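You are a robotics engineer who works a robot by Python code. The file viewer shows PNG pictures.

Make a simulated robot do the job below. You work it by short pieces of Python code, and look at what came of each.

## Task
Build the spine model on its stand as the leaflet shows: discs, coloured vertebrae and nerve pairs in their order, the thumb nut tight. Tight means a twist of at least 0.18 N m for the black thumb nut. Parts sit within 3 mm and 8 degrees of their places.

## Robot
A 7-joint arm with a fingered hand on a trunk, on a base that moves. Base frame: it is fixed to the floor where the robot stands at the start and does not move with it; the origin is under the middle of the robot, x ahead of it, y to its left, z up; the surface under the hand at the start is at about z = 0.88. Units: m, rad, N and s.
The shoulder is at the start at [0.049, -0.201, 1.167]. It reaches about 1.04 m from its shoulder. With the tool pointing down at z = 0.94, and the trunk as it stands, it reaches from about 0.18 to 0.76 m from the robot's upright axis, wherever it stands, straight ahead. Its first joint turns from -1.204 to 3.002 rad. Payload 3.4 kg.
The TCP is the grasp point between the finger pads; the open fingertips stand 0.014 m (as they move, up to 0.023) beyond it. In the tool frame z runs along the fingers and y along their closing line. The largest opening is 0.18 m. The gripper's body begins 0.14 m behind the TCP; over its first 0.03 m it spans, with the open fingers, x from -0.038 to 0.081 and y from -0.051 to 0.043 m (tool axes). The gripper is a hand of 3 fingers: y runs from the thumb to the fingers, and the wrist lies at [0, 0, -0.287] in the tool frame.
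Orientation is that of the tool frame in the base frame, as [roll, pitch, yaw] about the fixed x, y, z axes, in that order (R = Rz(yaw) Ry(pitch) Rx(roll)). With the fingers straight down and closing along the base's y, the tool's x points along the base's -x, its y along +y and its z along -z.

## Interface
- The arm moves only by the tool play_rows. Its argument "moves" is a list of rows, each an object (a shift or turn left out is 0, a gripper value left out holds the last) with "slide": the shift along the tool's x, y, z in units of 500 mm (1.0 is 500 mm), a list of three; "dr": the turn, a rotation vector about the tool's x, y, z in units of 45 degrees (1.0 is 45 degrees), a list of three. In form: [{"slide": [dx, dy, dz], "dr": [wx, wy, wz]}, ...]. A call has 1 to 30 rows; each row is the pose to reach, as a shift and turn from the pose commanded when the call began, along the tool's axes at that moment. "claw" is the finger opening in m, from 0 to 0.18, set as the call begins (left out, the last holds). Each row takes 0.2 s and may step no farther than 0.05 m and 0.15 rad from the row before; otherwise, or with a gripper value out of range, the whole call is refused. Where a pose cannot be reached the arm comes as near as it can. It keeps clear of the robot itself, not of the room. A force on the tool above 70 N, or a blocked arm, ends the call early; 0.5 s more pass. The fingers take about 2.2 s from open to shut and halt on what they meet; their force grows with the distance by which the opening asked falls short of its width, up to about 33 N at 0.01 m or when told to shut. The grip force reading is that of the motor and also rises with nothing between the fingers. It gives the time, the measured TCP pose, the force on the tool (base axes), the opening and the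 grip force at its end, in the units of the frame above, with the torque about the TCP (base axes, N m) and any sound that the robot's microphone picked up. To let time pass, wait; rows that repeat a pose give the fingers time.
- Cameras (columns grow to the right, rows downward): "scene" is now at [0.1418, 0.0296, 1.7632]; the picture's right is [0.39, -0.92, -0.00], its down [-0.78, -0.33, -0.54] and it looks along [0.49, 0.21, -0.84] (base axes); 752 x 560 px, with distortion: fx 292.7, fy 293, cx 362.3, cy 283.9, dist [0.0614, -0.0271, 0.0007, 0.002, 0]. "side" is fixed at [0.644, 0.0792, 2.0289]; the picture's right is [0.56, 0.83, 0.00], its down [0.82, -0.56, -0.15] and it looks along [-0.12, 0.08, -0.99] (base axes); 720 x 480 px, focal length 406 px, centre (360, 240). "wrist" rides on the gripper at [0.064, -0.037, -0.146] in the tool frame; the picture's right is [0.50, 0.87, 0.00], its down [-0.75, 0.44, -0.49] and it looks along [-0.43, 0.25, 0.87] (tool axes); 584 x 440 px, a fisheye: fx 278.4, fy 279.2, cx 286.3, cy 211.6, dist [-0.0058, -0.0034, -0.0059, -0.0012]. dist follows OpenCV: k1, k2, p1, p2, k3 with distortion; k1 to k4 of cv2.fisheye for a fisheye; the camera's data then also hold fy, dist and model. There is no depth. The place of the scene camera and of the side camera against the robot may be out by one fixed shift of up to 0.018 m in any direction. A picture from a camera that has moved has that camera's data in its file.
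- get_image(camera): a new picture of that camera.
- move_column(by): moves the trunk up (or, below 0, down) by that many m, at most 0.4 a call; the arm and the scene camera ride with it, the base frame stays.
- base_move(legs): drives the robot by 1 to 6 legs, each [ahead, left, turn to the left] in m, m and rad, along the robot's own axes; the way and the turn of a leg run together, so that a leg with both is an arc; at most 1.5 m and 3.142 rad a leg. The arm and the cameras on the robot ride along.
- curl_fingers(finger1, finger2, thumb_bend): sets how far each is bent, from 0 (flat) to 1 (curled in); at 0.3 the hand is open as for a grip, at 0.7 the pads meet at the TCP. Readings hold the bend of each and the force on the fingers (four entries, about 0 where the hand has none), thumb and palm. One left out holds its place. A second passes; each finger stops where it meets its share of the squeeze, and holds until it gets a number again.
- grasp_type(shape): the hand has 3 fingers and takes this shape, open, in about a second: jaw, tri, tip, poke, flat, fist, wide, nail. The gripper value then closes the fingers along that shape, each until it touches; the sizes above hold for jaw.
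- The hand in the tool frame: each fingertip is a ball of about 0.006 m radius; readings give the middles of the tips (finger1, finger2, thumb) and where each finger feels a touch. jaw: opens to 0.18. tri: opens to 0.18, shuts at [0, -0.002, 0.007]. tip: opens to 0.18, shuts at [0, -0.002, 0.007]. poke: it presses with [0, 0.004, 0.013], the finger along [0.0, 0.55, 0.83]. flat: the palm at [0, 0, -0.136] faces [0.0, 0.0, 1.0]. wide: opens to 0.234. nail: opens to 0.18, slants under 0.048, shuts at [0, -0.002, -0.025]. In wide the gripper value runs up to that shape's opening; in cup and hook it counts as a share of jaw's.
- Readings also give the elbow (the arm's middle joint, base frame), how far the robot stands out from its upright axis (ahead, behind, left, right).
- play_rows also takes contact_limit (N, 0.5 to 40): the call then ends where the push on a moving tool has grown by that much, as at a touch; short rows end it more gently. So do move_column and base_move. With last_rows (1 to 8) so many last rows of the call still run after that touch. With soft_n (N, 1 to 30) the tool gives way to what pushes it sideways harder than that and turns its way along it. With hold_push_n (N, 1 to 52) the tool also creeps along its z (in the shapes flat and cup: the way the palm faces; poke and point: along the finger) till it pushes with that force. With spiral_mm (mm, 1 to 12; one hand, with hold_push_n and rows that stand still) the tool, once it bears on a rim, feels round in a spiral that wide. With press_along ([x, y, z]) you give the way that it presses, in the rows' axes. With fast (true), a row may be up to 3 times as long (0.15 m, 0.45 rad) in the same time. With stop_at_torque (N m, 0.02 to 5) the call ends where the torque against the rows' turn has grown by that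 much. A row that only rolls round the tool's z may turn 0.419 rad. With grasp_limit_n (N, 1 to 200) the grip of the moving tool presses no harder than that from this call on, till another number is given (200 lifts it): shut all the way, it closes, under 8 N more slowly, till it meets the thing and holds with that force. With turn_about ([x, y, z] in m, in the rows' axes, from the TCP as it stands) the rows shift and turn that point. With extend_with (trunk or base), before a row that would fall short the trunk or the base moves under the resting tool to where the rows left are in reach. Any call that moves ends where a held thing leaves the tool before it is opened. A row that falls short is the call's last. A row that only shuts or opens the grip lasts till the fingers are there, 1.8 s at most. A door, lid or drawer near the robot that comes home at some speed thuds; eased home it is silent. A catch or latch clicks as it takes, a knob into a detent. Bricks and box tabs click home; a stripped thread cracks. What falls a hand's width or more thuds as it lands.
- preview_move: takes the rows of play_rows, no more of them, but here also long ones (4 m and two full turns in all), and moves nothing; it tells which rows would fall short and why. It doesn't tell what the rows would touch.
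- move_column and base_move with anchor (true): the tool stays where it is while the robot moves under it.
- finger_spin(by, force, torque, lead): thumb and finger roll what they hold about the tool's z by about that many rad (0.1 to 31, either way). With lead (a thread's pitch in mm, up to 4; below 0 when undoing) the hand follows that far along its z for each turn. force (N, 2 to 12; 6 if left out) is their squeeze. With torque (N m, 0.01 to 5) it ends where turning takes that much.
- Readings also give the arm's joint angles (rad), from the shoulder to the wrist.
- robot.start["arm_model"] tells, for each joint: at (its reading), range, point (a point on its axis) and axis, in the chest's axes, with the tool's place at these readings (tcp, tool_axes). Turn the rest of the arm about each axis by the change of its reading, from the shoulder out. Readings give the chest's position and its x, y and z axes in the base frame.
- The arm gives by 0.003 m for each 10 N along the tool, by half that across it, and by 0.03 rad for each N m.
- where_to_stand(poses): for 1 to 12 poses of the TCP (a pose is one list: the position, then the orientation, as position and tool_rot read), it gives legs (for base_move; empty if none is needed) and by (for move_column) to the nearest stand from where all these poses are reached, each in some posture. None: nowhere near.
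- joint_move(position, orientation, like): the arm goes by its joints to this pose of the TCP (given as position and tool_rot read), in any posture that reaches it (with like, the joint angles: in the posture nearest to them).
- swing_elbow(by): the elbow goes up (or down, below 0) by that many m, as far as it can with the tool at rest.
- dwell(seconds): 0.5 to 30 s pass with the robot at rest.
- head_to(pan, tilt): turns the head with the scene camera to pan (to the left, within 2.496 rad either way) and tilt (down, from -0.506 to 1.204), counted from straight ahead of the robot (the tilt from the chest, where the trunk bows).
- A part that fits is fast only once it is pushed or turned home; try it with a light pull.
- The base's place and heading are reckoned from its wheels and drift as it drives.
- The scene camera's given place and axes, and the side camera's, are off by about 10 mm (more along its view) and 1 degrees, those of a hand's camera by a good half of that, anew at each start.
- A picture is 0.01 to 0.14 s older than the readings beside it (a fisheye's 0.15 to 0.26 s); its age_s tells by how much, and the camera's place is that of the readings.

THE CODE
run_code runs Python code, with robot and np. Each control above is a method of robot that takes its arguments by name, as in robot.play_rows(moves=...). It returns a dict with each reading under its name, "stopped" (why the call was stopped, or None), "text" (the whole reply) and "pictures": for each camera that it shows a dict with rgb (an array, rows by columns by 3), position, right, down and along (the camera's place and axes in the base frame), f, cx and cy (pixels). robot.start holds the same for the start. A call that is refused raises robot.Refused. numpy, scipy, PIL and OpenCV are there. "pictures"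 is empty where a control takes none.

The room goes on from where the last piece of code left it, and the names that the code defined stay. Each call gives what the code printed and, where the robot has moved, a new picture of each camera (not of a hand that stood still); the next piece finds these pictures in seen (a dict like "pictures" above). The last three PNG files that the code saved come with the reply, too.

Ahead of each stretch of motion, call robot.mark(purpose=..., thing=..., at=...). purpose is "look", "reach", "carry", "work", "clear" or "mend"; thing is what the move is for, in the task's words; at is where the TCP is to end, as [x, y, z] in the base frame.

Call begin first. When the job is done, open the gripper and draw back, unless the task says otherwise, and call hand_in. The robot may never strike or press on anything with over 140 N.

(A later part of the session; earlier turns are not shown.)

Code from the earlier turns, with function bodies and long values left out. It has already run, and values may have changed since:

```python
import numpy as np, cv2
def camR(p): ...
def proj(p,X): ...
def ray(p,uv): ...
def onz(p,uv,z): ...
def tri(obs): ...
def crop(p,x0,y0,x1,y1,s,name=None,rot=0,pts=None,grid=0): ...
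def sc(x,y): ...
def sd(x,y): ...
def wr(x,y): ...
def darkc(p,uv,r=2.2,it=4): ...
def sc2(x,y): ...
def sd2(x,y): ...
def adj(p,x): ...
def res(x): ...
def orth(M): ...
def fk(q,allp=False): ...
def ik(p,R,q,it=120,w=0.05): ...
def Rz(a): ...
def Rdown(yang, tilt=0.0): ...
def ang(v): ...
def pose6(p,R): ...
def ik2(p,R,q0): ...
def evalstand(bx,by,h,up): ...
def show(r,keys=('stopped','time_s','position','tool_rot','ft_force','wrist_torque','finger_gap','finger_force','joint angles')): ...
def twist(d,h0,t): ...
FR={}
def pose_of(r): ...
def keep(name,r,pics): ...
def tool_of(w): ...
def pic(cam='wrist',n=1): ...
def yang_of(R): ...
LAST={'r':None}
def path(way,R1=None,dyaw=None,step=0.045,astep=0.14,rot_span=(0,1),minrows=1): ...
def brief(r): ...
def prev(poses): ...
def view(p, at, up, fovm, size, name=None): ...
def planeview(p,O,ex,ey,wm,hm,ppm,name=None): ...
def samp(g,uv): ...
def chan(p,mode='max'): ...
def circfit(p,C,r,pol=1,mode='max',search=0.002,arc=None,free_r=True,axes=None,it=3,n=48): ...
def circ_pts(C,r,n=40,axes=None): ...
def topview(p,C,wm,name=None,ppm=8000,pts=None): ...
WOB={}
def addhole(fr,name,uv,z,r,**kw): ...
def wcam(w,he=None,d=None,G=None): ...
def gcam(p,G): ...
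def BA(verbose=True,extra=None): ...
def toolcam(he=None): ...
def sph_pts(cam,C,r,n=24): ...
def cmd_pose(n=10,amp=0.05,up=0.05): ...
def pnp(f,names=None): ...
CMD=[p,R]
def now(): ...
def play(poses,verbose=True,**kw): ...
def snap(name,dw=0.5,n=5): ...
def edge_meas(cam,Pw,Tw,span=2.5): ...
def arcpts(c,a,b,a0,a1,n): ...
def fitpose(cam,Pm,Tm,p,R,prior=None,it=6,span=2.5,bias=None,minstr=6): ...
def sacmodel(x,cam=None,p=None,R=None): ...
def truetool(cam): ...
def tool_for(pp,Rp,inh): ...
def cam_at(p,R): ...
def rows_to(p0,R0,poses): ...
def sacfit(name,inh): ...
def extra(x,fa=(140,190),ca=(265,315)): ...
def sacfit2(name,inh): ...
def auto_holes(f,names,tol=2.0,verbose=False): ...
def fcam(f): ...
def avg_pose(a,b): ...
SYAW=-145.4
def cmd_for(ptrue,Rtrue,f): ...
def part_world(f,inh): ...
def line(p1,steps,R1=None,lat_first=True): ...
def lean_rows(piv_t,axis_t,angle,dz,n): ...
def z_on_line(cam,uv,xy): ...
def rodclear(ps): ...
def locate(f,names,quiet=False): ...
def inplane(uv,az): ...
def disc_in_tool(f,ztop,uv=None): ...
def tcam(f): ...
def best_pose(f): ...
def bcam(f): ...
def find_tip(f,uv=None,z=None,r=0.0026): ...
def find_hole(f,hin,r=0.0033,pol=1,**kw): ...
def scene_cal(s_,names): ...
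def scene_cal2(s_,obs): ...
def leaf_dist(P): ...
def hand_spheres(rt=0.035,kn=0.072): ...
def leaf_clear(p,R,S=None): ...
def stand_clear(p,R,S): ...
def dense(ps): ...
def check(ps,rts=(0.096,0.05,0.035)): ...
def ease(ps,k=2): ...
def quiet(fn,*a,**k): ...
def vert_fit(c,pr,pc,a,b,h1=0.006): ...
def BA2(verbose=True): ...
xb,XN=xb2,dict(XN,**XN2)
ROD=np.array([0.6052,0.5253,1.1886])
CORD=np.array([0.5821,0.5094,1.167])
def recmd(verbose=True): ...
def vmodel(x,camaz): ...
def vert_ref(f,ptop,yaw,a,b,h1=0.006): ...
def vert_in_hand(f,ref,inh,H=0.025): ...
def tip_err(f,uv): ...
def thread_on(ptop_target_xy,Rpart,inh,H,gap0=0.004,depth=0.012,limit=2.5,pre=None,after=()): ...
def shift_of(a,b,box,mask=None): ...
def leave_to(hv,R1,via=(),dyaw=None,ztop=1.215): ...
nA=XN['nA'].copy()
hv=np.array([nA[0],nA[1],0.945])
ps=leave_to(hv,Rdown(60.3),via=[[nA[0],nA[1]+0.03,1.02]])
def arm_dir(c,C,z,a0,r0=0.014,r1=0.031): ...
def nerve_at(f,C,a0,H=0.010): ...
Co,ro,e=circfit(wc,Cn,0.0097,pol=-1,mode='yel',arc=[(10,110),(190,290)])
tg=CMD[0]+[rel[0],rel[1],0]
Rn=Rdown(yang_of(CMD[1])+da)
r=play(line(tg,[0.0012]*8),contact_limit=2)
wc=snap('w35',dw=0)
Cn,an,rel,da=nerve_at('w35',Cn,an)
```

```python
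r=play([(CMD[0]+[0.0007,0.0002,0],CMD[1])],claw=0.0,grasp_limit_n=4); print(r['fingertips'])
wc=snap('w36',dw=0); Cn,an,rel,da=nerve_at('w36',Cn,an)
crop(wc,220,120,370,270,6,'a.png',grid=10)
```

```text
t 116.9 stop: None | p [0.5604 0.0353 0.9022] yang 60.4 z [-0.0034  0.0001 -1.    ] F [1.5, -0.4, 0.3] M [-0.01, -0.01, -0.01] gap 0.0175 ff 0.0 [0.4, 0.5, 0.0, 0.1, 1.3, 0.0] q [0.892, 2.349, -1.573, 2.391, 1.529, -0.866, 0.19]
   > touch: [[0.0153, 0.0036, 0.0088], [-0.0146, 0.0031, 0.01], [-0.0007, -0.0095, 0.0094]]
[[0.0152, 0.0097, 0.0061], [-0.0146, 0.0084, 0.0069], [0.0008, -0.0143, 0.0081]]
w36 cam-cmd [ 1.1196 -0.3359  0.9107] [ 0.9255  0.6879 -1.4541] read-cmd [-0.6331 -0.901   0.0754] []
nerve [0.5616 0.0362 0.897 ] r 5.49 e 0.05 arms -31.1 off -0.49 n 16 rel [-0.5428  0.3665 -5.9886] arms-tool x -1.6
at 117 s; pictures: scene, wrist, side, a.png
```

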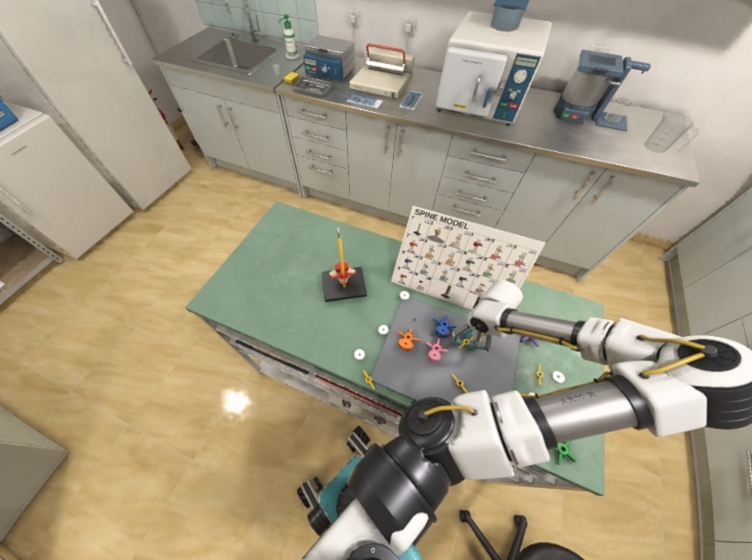

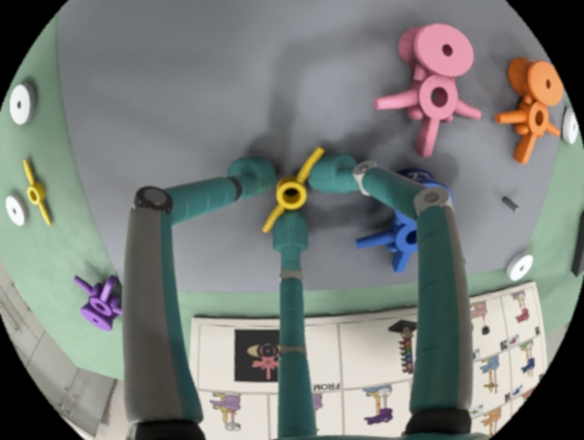

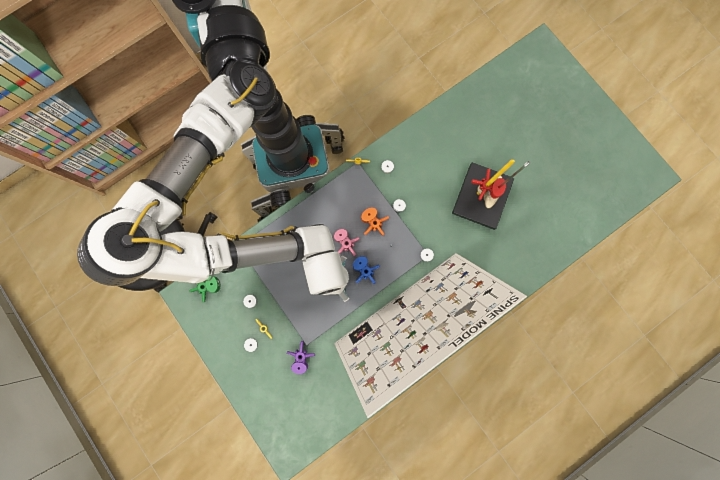

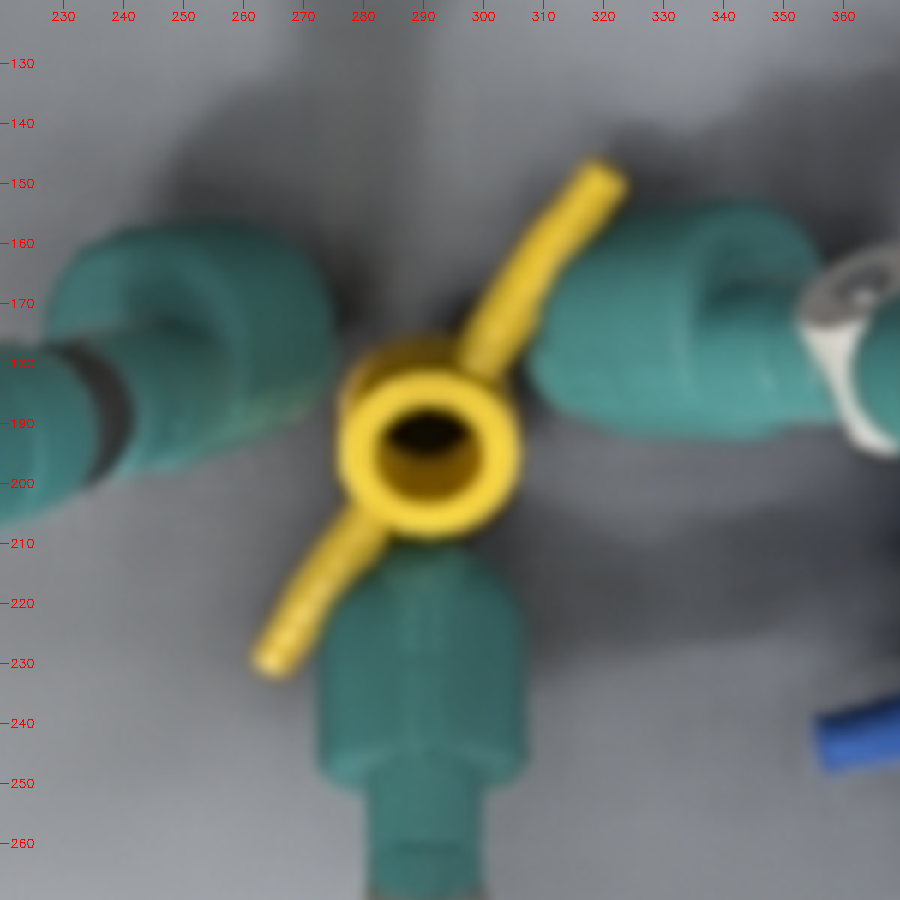

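```python
p0,R0=now()
robot.mark(purpose='carry',thing='nerve pair',at=[CORD[0],CORD[1],1.058])
r=play([(p0,R0)]*3+[(p0+[0,0,z],R0) for z in (0.003,0.009,0.018,0.03)]); print(r['fingertips'])
wc=snap('w37',dw=0)
crop(wc,220,120,370,270,6,'a.png',grid=10)
```

```text
t 118.8 stop: None | p [0.5616 0.036  0.9328] yang 60.4 z [-0.0023  0.002  -1.    ] F [0.5, -0.6, -0.2] M [0.0, 0.02, -0.04] gap 0.0155 ff 3.7 [3.6, 3.9, 0.0, 0.1, 4.4, 0.0] q [0.888, 2.402, -1.487, 2.407, 1.623, -0.92, 0.141]
   > touch: [[0.0063, 0.004, 0.008], [-0.0091, 0.004, 0.0075], [0.0004, -0.0093, 0.0073]]
[[0.0098, 0.0072, 0.0078], [-0.0126, 0.0071, 0.0066], [0.0, -0.0138, 0.0073]]
w37 cam-cmd [ 1.6662 -0.2172  1.8315] [ 0.3611  3.1038 -2.7907] read-cmd [ 0.5669 -0.201   0.6754] []
at 119 s; pictures: scene, wrist, side, a.png
```

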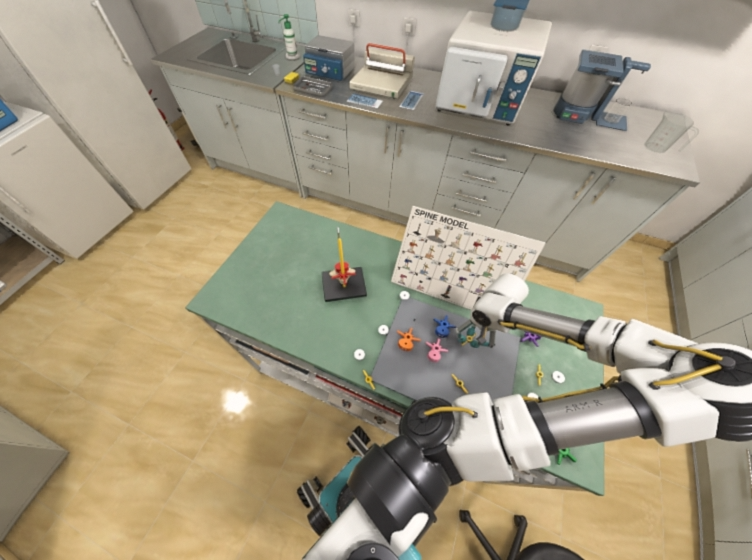

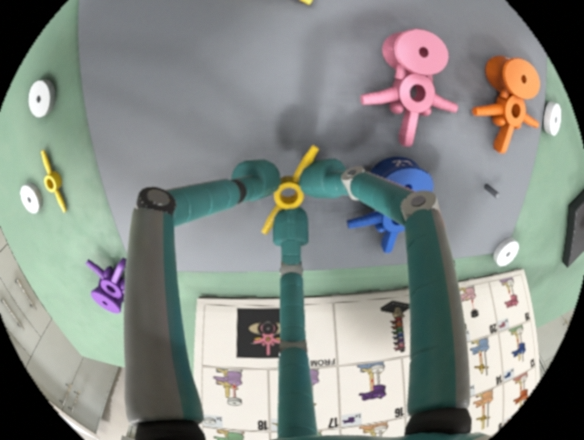

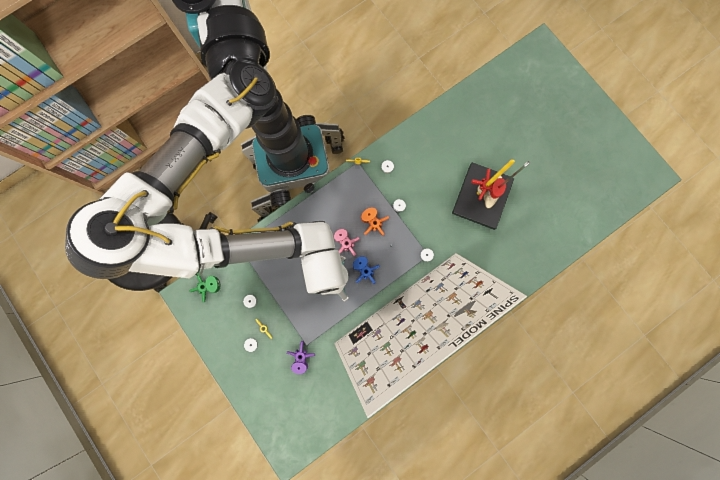

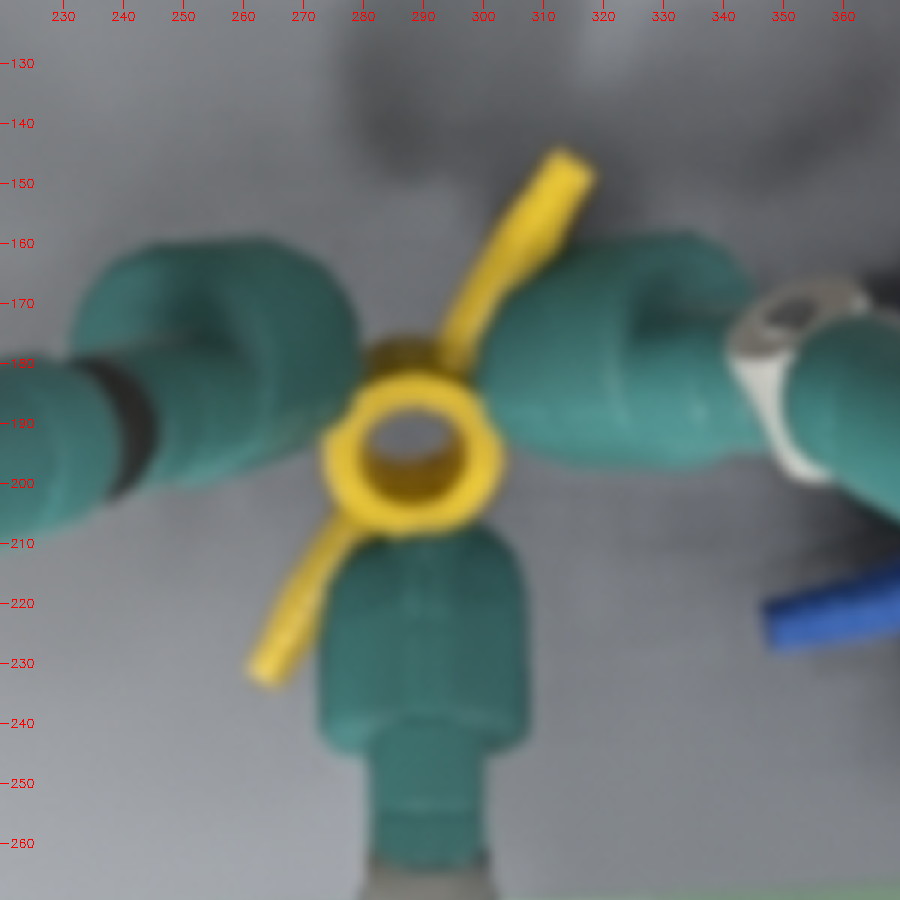

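```python
def nerve_in_hand(f,hin,a0=0):
    q=tcam(f); C,rr,e=circfit(q,hin,0.0056,search=0.003)
    g=chan(q,'yel'); E=[]
    for sgn in (1,-1):   # outer parts of the arms only, the pads hide the rest
        for it in range(1):
            u=np.array([np.cos(np.radians(a0)),np.sin(np.radians(a0)),0])*sgn; v=np.array([-u[1],u[0],0]); pts=[]
            for t in (0.027,0.029,0.031):
                s=np.linspace(-0.009,0.009,73); Pp=C+[0,0,0.005]+t*u+s[:,None]*v; y=samp(g,proj(q,Pp)); w_=np.clip(y-0.55*y.max(),0,None)
                pts.append(C+t*u+v*(w_*s).sum()/w_.sum())
            E.append(np.mean(pts,0))
    a=ang(E[0]-E[1]); print('nerve in tool',C*1e3,'r %.2f e %.2f'%(rr*1e3,e),'arms %.1f'%a,'mid off',((E[0]+E[1])/2-C)[:2]*1e3); return C,a
hin,aa=nerve_in_hand('w37',np.array([-0.001,-0.001,0.005]))
Rn=Rdown(SYAW+180+aa); print(yang_of(Rn),ang(Rn@[np.cos(np.radians(aa)),np.sin(np.radians(aa)),0]))
hv=CORD+[0,0,0.053+0.010]-Rn@hin; p0,R0=now()
ps=ease(path([[p0[0],p0[1]+0.02,1.10],[0.58,0.36,hv[2]+0.005],hv],Rn,rot_span=(0.1,0.85),step=0.047)); print(len(ps),prev(ps)); check(ps,(0.014,))
r=play(ps)
wc=snap('w38',dw=0.8); hin,aa=nerve_in_hand('w38',hin,aa)
crop(bcam('w38'),220,100,370,250,7,'a.png',grid=10,pts=proj(bcam('w38'),[ROD,CORD]))
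```

```text
nerve in tool [ 0.1991 -1.5946  5.    ] r 5.55 e 0.06 arms -1.3 mid off [ 0.     -0.4501]
33.31626076484455 124.59999999999998
17 every row is in reach
fingertips at the last pose, as now bent (base frame): [[0.584, 0.522, 1.227], [0.596, 0.504, 1.228], [0.572, 0.503, 1.228]]
 r 0.014 stand 0.035 leaf 0.1154
t 123.4 stop: None | p [0.5833 0.5092 1.2365] yang 33.5 z [-0.0002 -0.0025 -1.    ] F [-0.5, 0.2, -0.3] M [0.03, -0.01, 0.02] gap 0.0157 ff 3.9 [3.5, 3.7, 0.0, 0.0, 4.4, 0.0] q [-0.497, 2.356, 0.637, 1.475, 2.224, -1.593, 0.962]
   > touch: [[0.0075, 0.0029, 0.007], [-0.0081, 0.0038, 0.0067], [-0.0006, -0.0095, 0.0072]]
w38 cam-cmd [-0.2377 -0.6487  0.2597] [-1.4021 -3.1943  0.988 ] read-cmd [-1.1419 -0.6094  0.2   ] ['mean force: [0.03, -0.15, 0.27]']
nerve in tool [-0.4133 -1.9834  5.    ] r 5.62 e 0.08 arms -2.0 mid off [-0.0075 -0.3355]
at 124 s; pictures: scene, wrist, side, a.png
```

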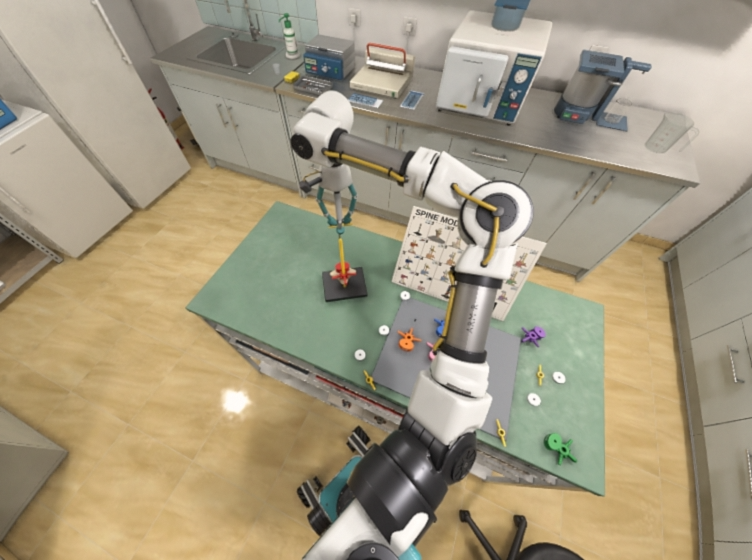

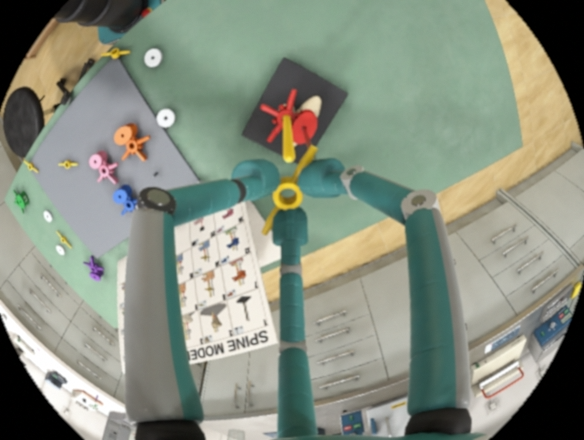

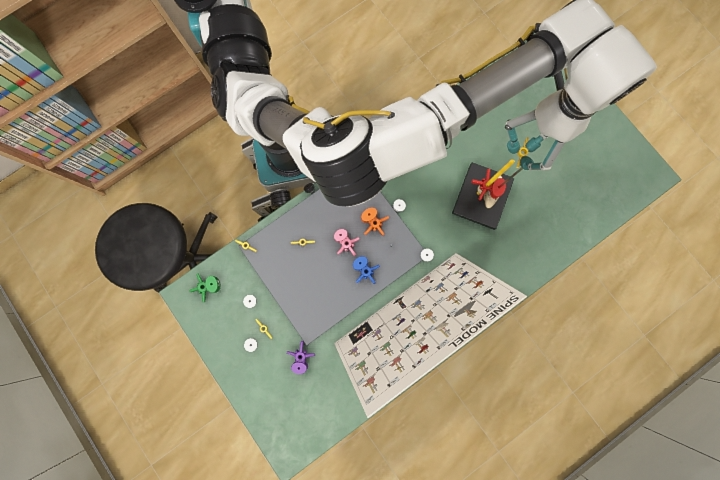

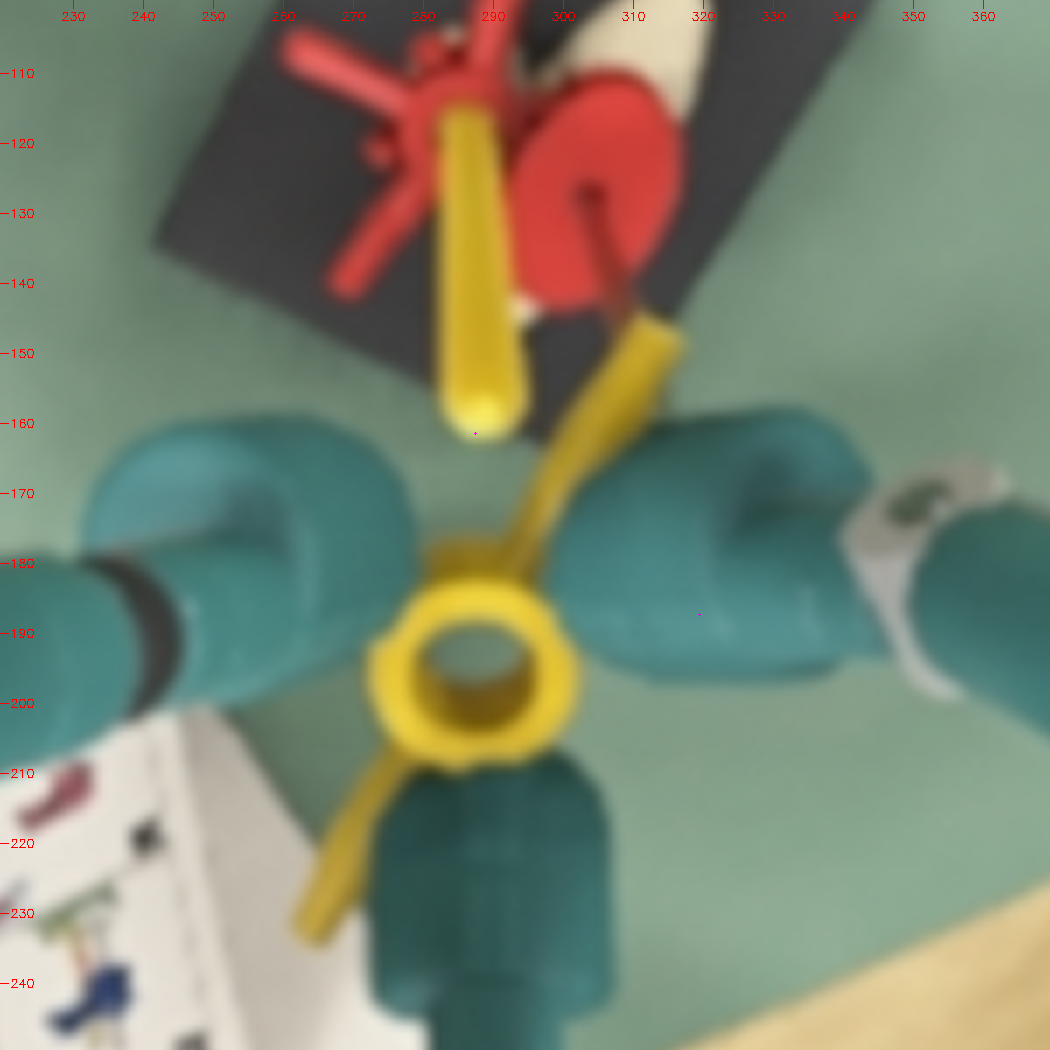

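```python
WOB['w38','cordtip']=np.array([288.5,159.3]); WOB['w29','rodtip']=np.array([338.8,205.0]); WOB['w22','rodtip']=np.array([291.9,175.9])
WOB['w12','rodtip']=np.array([277.2,210.3]); WOB['w12','cordtip']=np.array([317.3,216.7]); WOB['w31','rodtip']=np.array([296.8,229.9]); WOB['w31','cordtip']=np.array([294.6,166.3])
for f,ns in (('w38',['dC','dD','or_r','pk_r']),('w22',['dC','or_r','pk_r','bl_r']),('w34',['or_r','pk_r','dC','dE','dF'])): auto_holes(f,ns,tol=3,verbose=True)
(xb2,XN2),txt=quiet(BA2); print('\n'.join(l for l in txt.split('\n') if l.startswith(('cost','w','rod','cord','d','or','bl','pk','gr','pu'))))
frs=sorted({f for f,_ in WOB})
for f in frs:
    for n in ('rodtip','cordtip'):
        if (f,n) in WOB: print(f,n,proj(wcam(FR[f]['pics']['wrist'],xb2[:6],xb2[24+6*frs.index(f):30+6*frs.index(f)]),XN2[n])[0]-WOB[f,n])
```

```text
w38 dC ok [ 0.6876 -1.1515] r 3.07 e 0.08
w38 dD ok [ 0.9319 -0.8573] r 3.05 e 0.18
w38 or_r ok [ 0.4938 -1.1823] r 3.15 e 0.09
w38 pk_r ok [ 0.5145 -1.0933] r 3.45 e 0.16
w22 dC ok [0.2359 0.4799] r 3.05 e 0.15
w22 or_r ok [0.3429 0.4536] r 3.09 e 0.15
w22 pk_r ok [0.1915 0.4298] r 3.34 e 0.26
w22 bl_r ok [0.1883 0.5418] r 3.32 e 0.25
w34 or_r ok [-0.0931 -0.6665] r 3.11 e 0.06
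w34 pk_r ok [-0.2359 -0.7196] r 3.30 e 0.04
w34 dC ok [ 0.1567 -0.2507] r 2.72 e 0.18
w34 dE ok [-0.5566 -0.3244] r 2.96 e 0.08
w34 dF ok [-0.6787 -0.4994] r 2.94 e 0.07
cost 45.268545282906764 HE [  0.0375  -4.9473  -2.782  -11.0812   3.0367   0.3524] [0.4698 0.4327 0.4277 0.9946 1.0037 1.5435]
w10 [-0.3927  0.0828  0.3522 -0.062   2.0066  0.5478]
w11 [-0.1239  0.8679 -0.1242  1.8504 -0.0682 -1.4092]
w12 [ 0.1737 -0.3739 -0.2597 -0.0256 -0.4769 -2.434 ]
w16 [ 1.9012 -0.78    0.5188 -0.6167  0.2308  0.0439]
w22 [ 0.747   0.2963 -0.0672 -0.3297 -0.1521 -0.1524]
w26 [ 0.4024 -0.0983 -0.1882 -0.0147 -0.2685  0.064 ]
w29 [-0.2364 -0.5942 -0.4828 -0.2462  0.0542  0.0715]
w3 [-0.3606  0.4402 -0.5045  0.3586  0.5961  0.7105]
w31 [ 0.6965  0.1906  0.6921  0.0822  0.1976 -0.2172]
w34 [ 0.2132  0.5154 -0.417   0.0408 -0.1135  0.4479]
w38 [ 0.2332 -0.7865  0.4928 -1.4734  0.2583  0.9598]
w4 [-0.9488  1.339   0.003   0.293   0.2215 -0.8911]
w6 [-0.097  -0.076  -0.1747  0.0369  0.6134  0.3767]
w8 [-0.7453 -0.1667 -0.3267 -0.6222  0.2091  0.3361]
w9 [-0.6071 -0.4201  0.6307 -1.0668 -0.2524  0.1558]
dA [0.6442 0.288  0.8948] [0.3738 0.3936 0.7463]
dC [0.4845 0.3057 0.8908] [0.3821 0.3846 0.5607]
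dD [0.3698 0.3435 0.8876] [0.4988 0.493  0.4566]
or_r [0.4619 0.216  0.9124] [0.4193 0.4393 0.5425]
or_c [0.4896 0.2169 0.9059] [0.5866 0.7466 2.2566]
pk_r [0.4655 0.1182 0.9125] [0.4876 0.5118 0.5753]
pk_c [0.4934 0.1188 0.9059] [0.5551 1.0617 1.3415]
bl_r [0.5604 0.1196 0.9123] [0.4636 0.4996 0.6005]
bl_c [0.5884 0.1205 0.9062] [0.6464 1.0652 1.3832]
rodtip [0.6045 0.5252 1.1883] [0.4441 0.4385 0.8344]
cordtip [0.5813 0.5095 1.1677] [0.4243 0.4106 0.8697]
cordbase [0.5817 0.5094 0.8975] [0.7067 0.7367 2.1909]
rodbase [0.6049 0.5258 0.8992] [0.7107 0.9122 2.5616]
dE [ 0.476  -0.1919  0.8877] [0.8478 0.8275 0.4352]
dF [ 0.578  -0.2517  0.8879] [0.9267 0.8922 0.4391]
pu_r [ 0.7015 -0.1715  0.906 ] [0.83   0.7057 0.677 ]
pu_c [ 0.6793 -0.154   0.9031] [1.0913 0.9204 1.4853]
gr_r [ 0.3796 -0.251   0.9051] [0.9908 1.0543 0.885 ]
gr_c [ 0.3711 -0.2777  0.8982] [2.1063 3.0815 7.6912]
w12 rodtip [-0.1204  0.3187]
w12 cordtip [ 0.1545 -0.8673]
w22 rodtip [-0.1491 -0.1177]
w29 rodtip [-0.0872 -0.1936]
w3 rodtip [ 0.1452 -0.4035]
w3 cordtip [0.0436 0.2708]
w31 rodtip [-0.3168  0.2679]
w31 cordtip [ 0.2854 -0.0897]
w38 cordtip [-0.04    0.0624]
w8 cordtip [-0.3542  0.2035]
w9 rodtip [-0.0605  0.2337]
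w9 cordtip [ 0.2199 -0.041 ]
at 124 s; pictures: none, as the robot has not moved
```

```python
xb,XN=xb2,dict(XN,**XN2); HE=xb[:6].copy(); ROD=np.array([0.6045,0.5252,1.1883]); CORD=np.array([0.5814,0.5094,1.1677])
hin,aa=nerve_in_hand('w38',hin,aa); Rn=Rdown(SYAW+180+aa)
tg=CORD+[0,0.0007,0]-Rn@hin; gap=CMD[0][2]-hin[2]-0.010-CORD[2]; print(tg-CMD[0],gap)
r=play(line(tg,[0.01,0.02,0.015,gap-0.045-0.001],Rn),verbose=False)
r=play(line(tg,[0.002]*8+[0.004]*2),contact_limit=1.5)
wc=snap('w39',dw=0); nerve_in_hand('w39',hin,aa)
crop(wc,220,120,370,270,6,'a.png',grid=10)
```

```text
nerve in tool [-0.8391 -1.8543  5.    ] r 5.62 e 0.08 arms -2.1 mid off [-0.012  -0.3381]
[-0.001   0.0017 -0.0623] 0.05230000000000001
t 128.2 stop: None | p [0.5821 0.5123 1.1598] yang 32.4 z [-0.0011 -0.0031 -1.    ] F [0.7, -0.4, 0.1] M [0.01, -0.02, -0.01] gap 0.0161 ff 2.5 [2.0, 2.6, 0.0, 0.0, 3.6, 0.0] q [-0.55, 2.304, 0.585, 1.602, 2.164, -1.445, 1.028]
   > touch: [[0.0081, 0.0027, 0.007], [-0.0084, 0.0041, 0.0071], [0.0001, -0.0096, 0.0075]]
w39 cam-cmd [ 0.6052 -1.1457 -0.0435] [-4.7897 -1.3685 -2.7634] read-cmd [-0.4134  0.4963  0.1   ] []
nerve in tool [ 0.3913 -2.0081  5.    ] r 5.27 e 0.53 arms -2.1 mid off [-0.017 -0.461]
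at 128 s; pictures: scene, wrist, side, a.png
```

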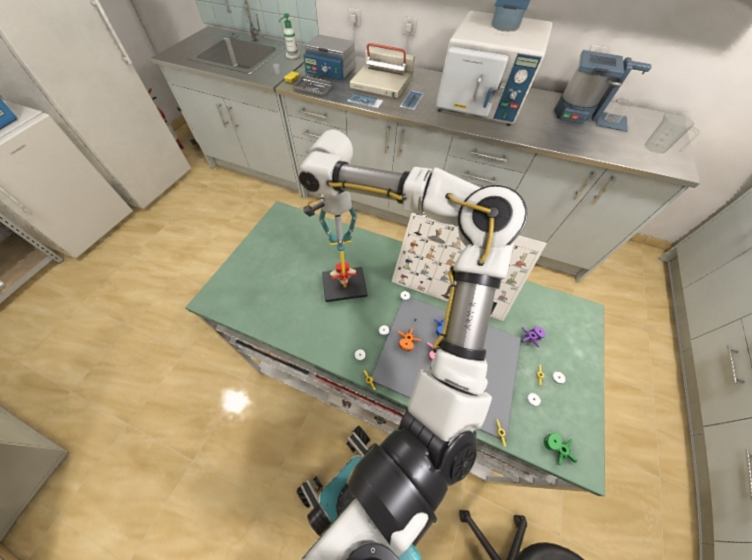

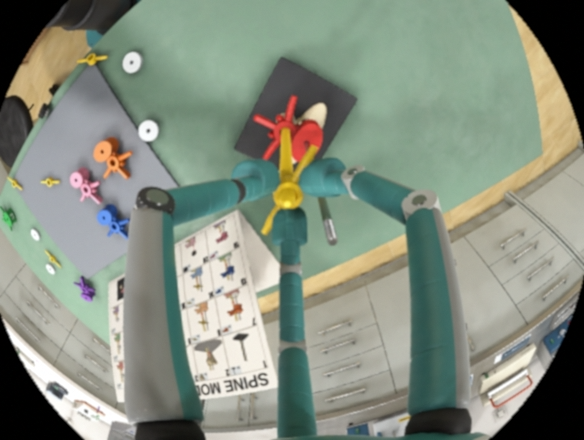

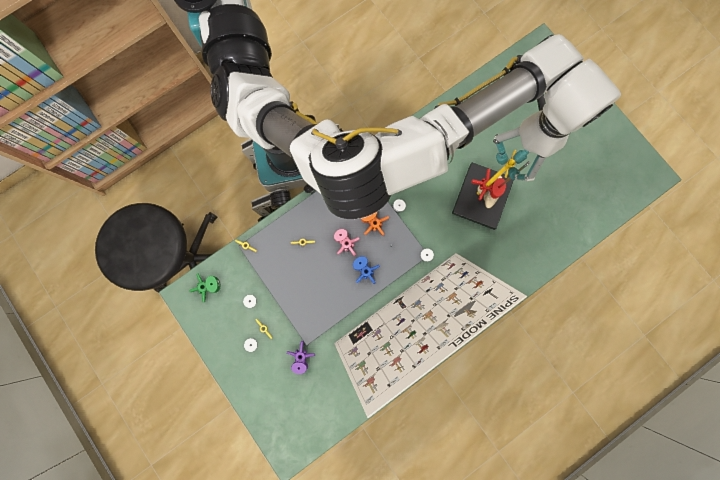

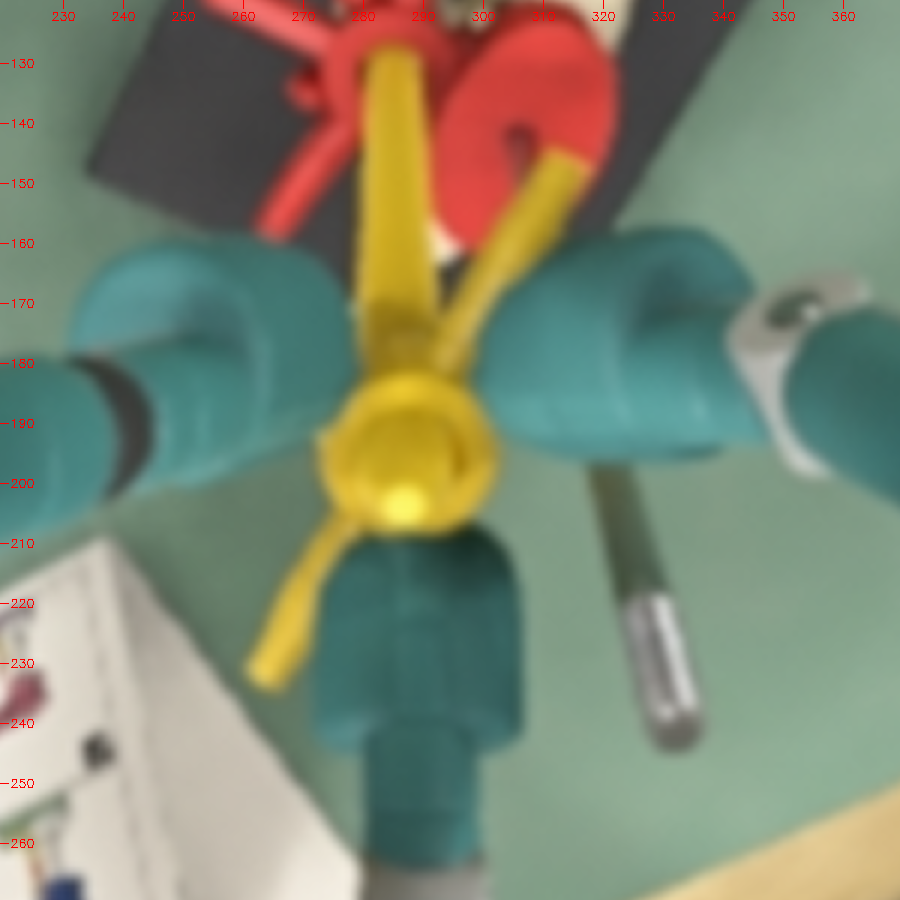

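```python
r=play(line(CMD[0],[0.008,0.018,0.022,0.022,0.012,0.005]))
D=CMD[0][2]-1.057; print(D)
r=play(line(CMD[0],[D/4]*4),contact_limit=2.5)
wc=snap('w40',dw=0)
robot.mark(purpose='clear',thing='nerve pair',at=list(CMD[0]))
r=play([now()],claw=0.046)
wc=snap('w41',dw=0.5)
a,b,n=arm_dir(wc,CORD,0.990,SYAW+90); print('arms',a,'want',SYAW+90,b,n)
crop(wc,220,90,370,240,7,'a.png',grid=10)
```

```text
t 130.0 stop: None | p [0.5816 0.5116 1.0735] yang 32.4 z [-0.0011 -0.0031 -1.    ] F [-1.0, -0.2, -0.2] M [-0.01, 0.02, -0.02] gap 0.015 ff 2.9 [2.2, 2.8, 0.1, 0.0, 3.4, 0.0] q [-0.635, 2.262, 0.529, 1.705, 2.077, -1.279, 1.08]
   > touch: [[0.0078, 0.0026, 0.0085], [-0.0093, 0.0039, 0.0085], [-0.0002, -0.0096, 0.007]]
0.015700000000000047
t 131.3 stop: None | p [0.5815 0.5128 1.0572] yang 32.4 z [-0.0011 -0.0031 -1.    ] F [-1.9, 0.7, 0.5] M [-0.03, 0.0, 0.0] gap 0.0148 ff 3.4 [1.9, 3.1, 0.0, 0.1, 4.0, 0.0] q [-0.66, 2.258, 0.522, 1.714, 2.061, -1.25, 1.084]
   > touch: [[0.007, 0.0027, 0.0081], [-0.0092, 0.0036, 0.0079], [0.0007, -0.01, 0.0072]]
w40 cam-cmd [ 0.4359 -0.4606  0.3739] [-5.0716 -1.4838 -2.3642] read-cmd [-1.0134  0.9963  0.2   ] []
t 132.6 stop: None | p [0.5826 0.5114 1.0567] yang 32.4 z [-0.0011 -0.0031 -1.    ] F [0.0, -0.7, -0.4] M [0.02, 0.0, 0.01] gap 0.0443 ff 0.1 [0.0, 0.1, 0.0, 0.0, 0.1, 0.0] q [-0.66, 2.258, 0.52, 1.714, 2.061, -1.25, 1.084]
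   > mean force: [-0.31, 0.25, 0.06]
w41 cam-cmd [ 1.0072 -0.6371  0.3005] [-4.9338 -1.9592 -2.3142] read-cmd [-0.0134 -0.4037 -0.3   ] ['mean force: [-0.33, 0.13, 0.06]']
arms -54.95618259512547 want -55.400000000000006 0.00022418509751743915 11
at 133 s; pictures: scene, wrist, side, a.png
```

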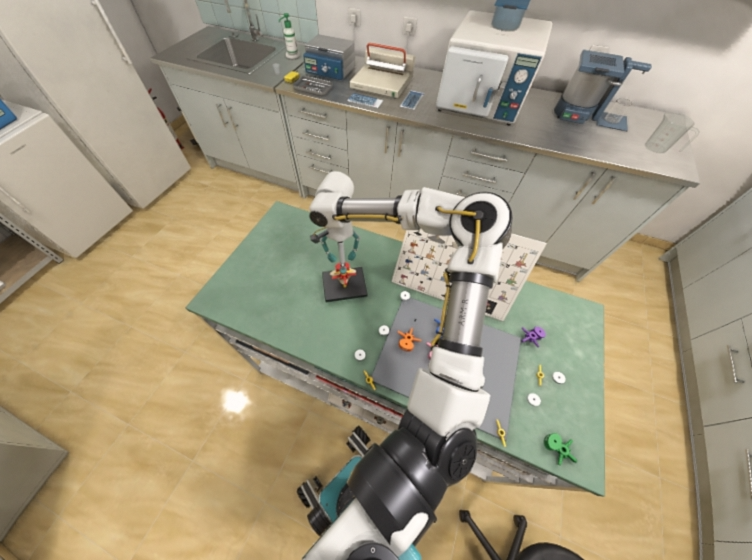

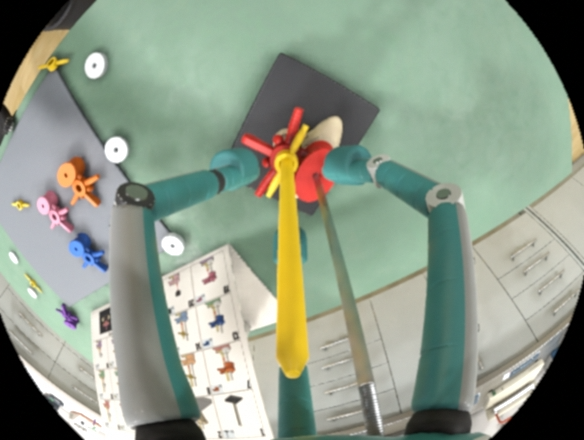

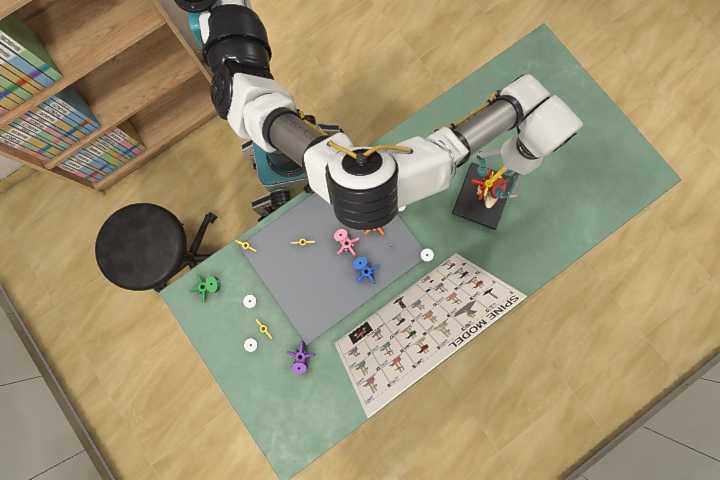

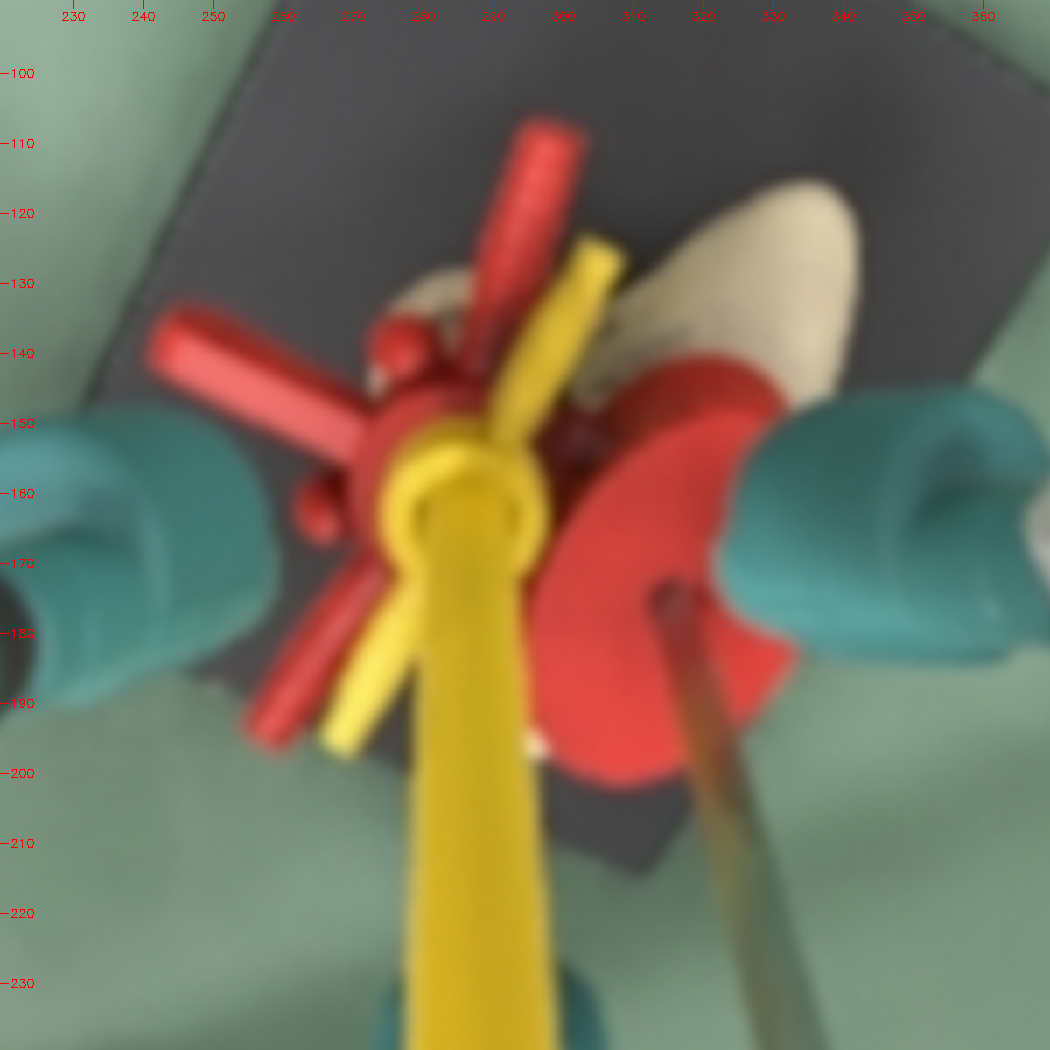

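```python
print(z_on_line(wc,(286,163),CORD))
dD=XN['dD'].copy(); hv=np.array([dD[0],dD[1],0.93])
ps=leave_to(hv,Rdown(65),via=[[dD[0]+0.015,dD[1]+0.01,1.02]]); print(len(ps),t:=prev(ps)); check(ps,(0.03,))
if 'every row' in t:
    robot.mark(purpose='reach',thing='disc',at=[dD[0],dD[1],0.894])
    r=play(ps,claw=0.05)
    wc=snap('w42'); Ch,rel=disc_in_tool('w42',0.8877)
```

```text
(np.float64(0.9945184611305026), array([0.0273, 0.0544]))
18 would fall short: row 14, 15, 16, 17, 18 (row 14: joint 2, 4 at its end (1 is at the shoulder); short by 0.041 m and 0.07 rad; another posture of the arm reaches the last pose; with extend_with the robot looks for a place from which the rows are in reach)
fingertips at the last pose, as now bent (base frame): [[0.353, 0.368, 0.922], [0.4, 0.346, 0.922], [0.358, 0.317, 0.922]]
 r 0.03 stand 0.011 leaf 0.1872
at 133 s; pictures: scene, wrist, side
```

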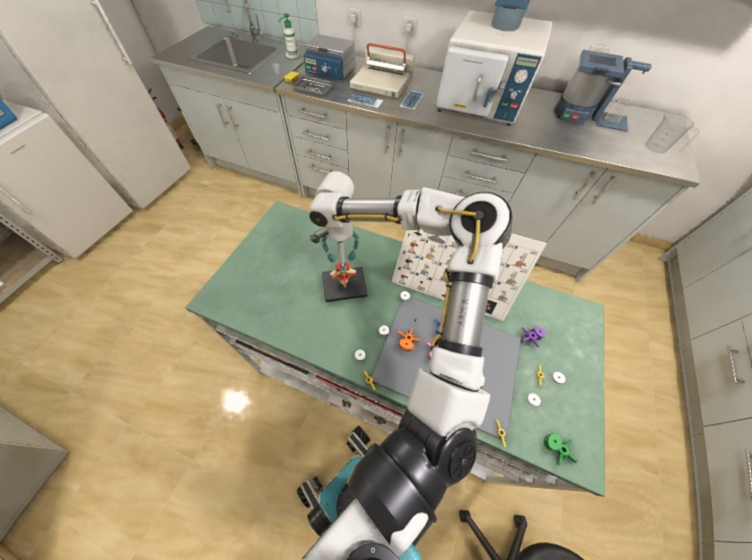

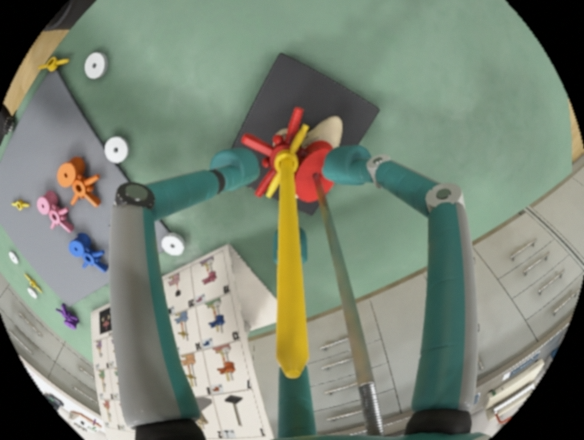

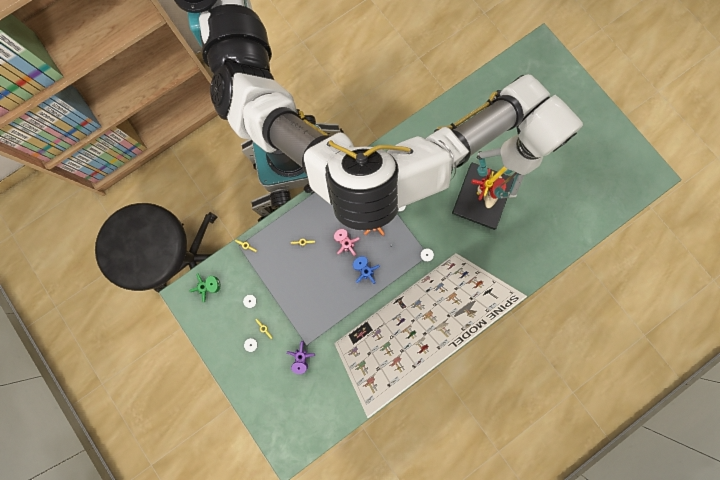

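```python
hv=np.array([0.47,0.40,1.17])
ps=leave_to(hv,Rdown(60)); print(len(ps),t:=prev(ps)); check(ps,(0.03,))
if 'every row' in t:
    robot.mark(purpose='reach',thing='disc',at=[dD[0],dD[1],0.894])
    r=play(ps,claw=0.05)
    r=robot.move_column(by=0.08,anchor=True); LAST['r']=r; brief(r); print(r['chest position'])
    bx,by,bh=r['robot x, y, heading']
    r=robot.base_move(legs=[twist((-0.06-bx,0.265-by),bh,0.6-bh)],anchor=True); LAST['r']=r; brief(r); print(r['robot x, y, heading'],r['chest position'])
    r=robot.head_to(pan=-0.3,tilt=1.0); LAST['r']=r
    recmd()
    wc=snap('w43',dw=0)
    crop(wc,0,0,584,440,2,'a.png',pts=proj(wc,[XN[n] for n in ('dA','dC','dD','or_r','pk_r','bl_r','c1','c2','c3','c4')]+[ROD,CORD]))
```

```text
12 every row is in reach
fingertips at the last pose, as now bent (base frame): [[0.455, 0.426, 1.162], [0.5, 0.4, 1.162], [0.455, 0.375, 1.162]]
 r 0.03 stand 0.011 leaf 0.1872
t 136.1 stop: None | p [0.4702 0.3997 1.1708] yang 59.6 z [-0.0017 -0.0009 -1.    ] F [-0.1, 0.1, 0.2] M [-0.01, -0.01, -0.02] gap 0.0482 ff 0.1 [0.1, 0.1, 0.0, 0.1, 0.0, 0.0] q [-0.187, 2.039, 0.564, 2.154, 2.122, -1.573, 0.908]
t 138.0 stop: None | p [0.4705 0.3998 1.1707] yang 59.6 z [-0.0027 -0.0026 -1.    ] F [1.0, 0.4, -0.4] M [0.01, -0.02, 0.01] gap 0.0482 ff 0.0 [0.1, 0.0, 0.0, 0.0, 0.0, 0.1] q [-0.312, 1.986, 0.487, 2.238, 1.965, -1.44, 0.948]
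[-0.0162, 0.1522, 1.3439]
t 143.3 stop: None | p [0.4713 0.397  1.1692] yang 59.5 z [-0.0044 -0.0016 -1.    ] F [0.0, -0.1, 0.3] M [-0.01, 0.01, -0.01] gap 0.0482 ff 0.0 [0.0, 0.0, 0.1, 0.0, 0.0, 0.0] q [-0.726, 2.482, 0.84, 2.011, 2.117, -1.22, 0.562]
[-0.0547, 0.2641, 0.594] [-0.0517, 0.2618, 1.3428]
   cmd now [0.4708 0.3966 1.1691] moved by [ 0.752  -3.3834 -0.9301] [-0.9317  3.0336 -7.5707] fit 0.86
w43 cam-cmd [ 0.332  -0.4964 -0.9213] [ 0.5655 -0.9935 -0.4275] read-cmd [0.848  0.2834 0.0301] []
at 145 s; pictures: scene, wrist, side, a.png
```

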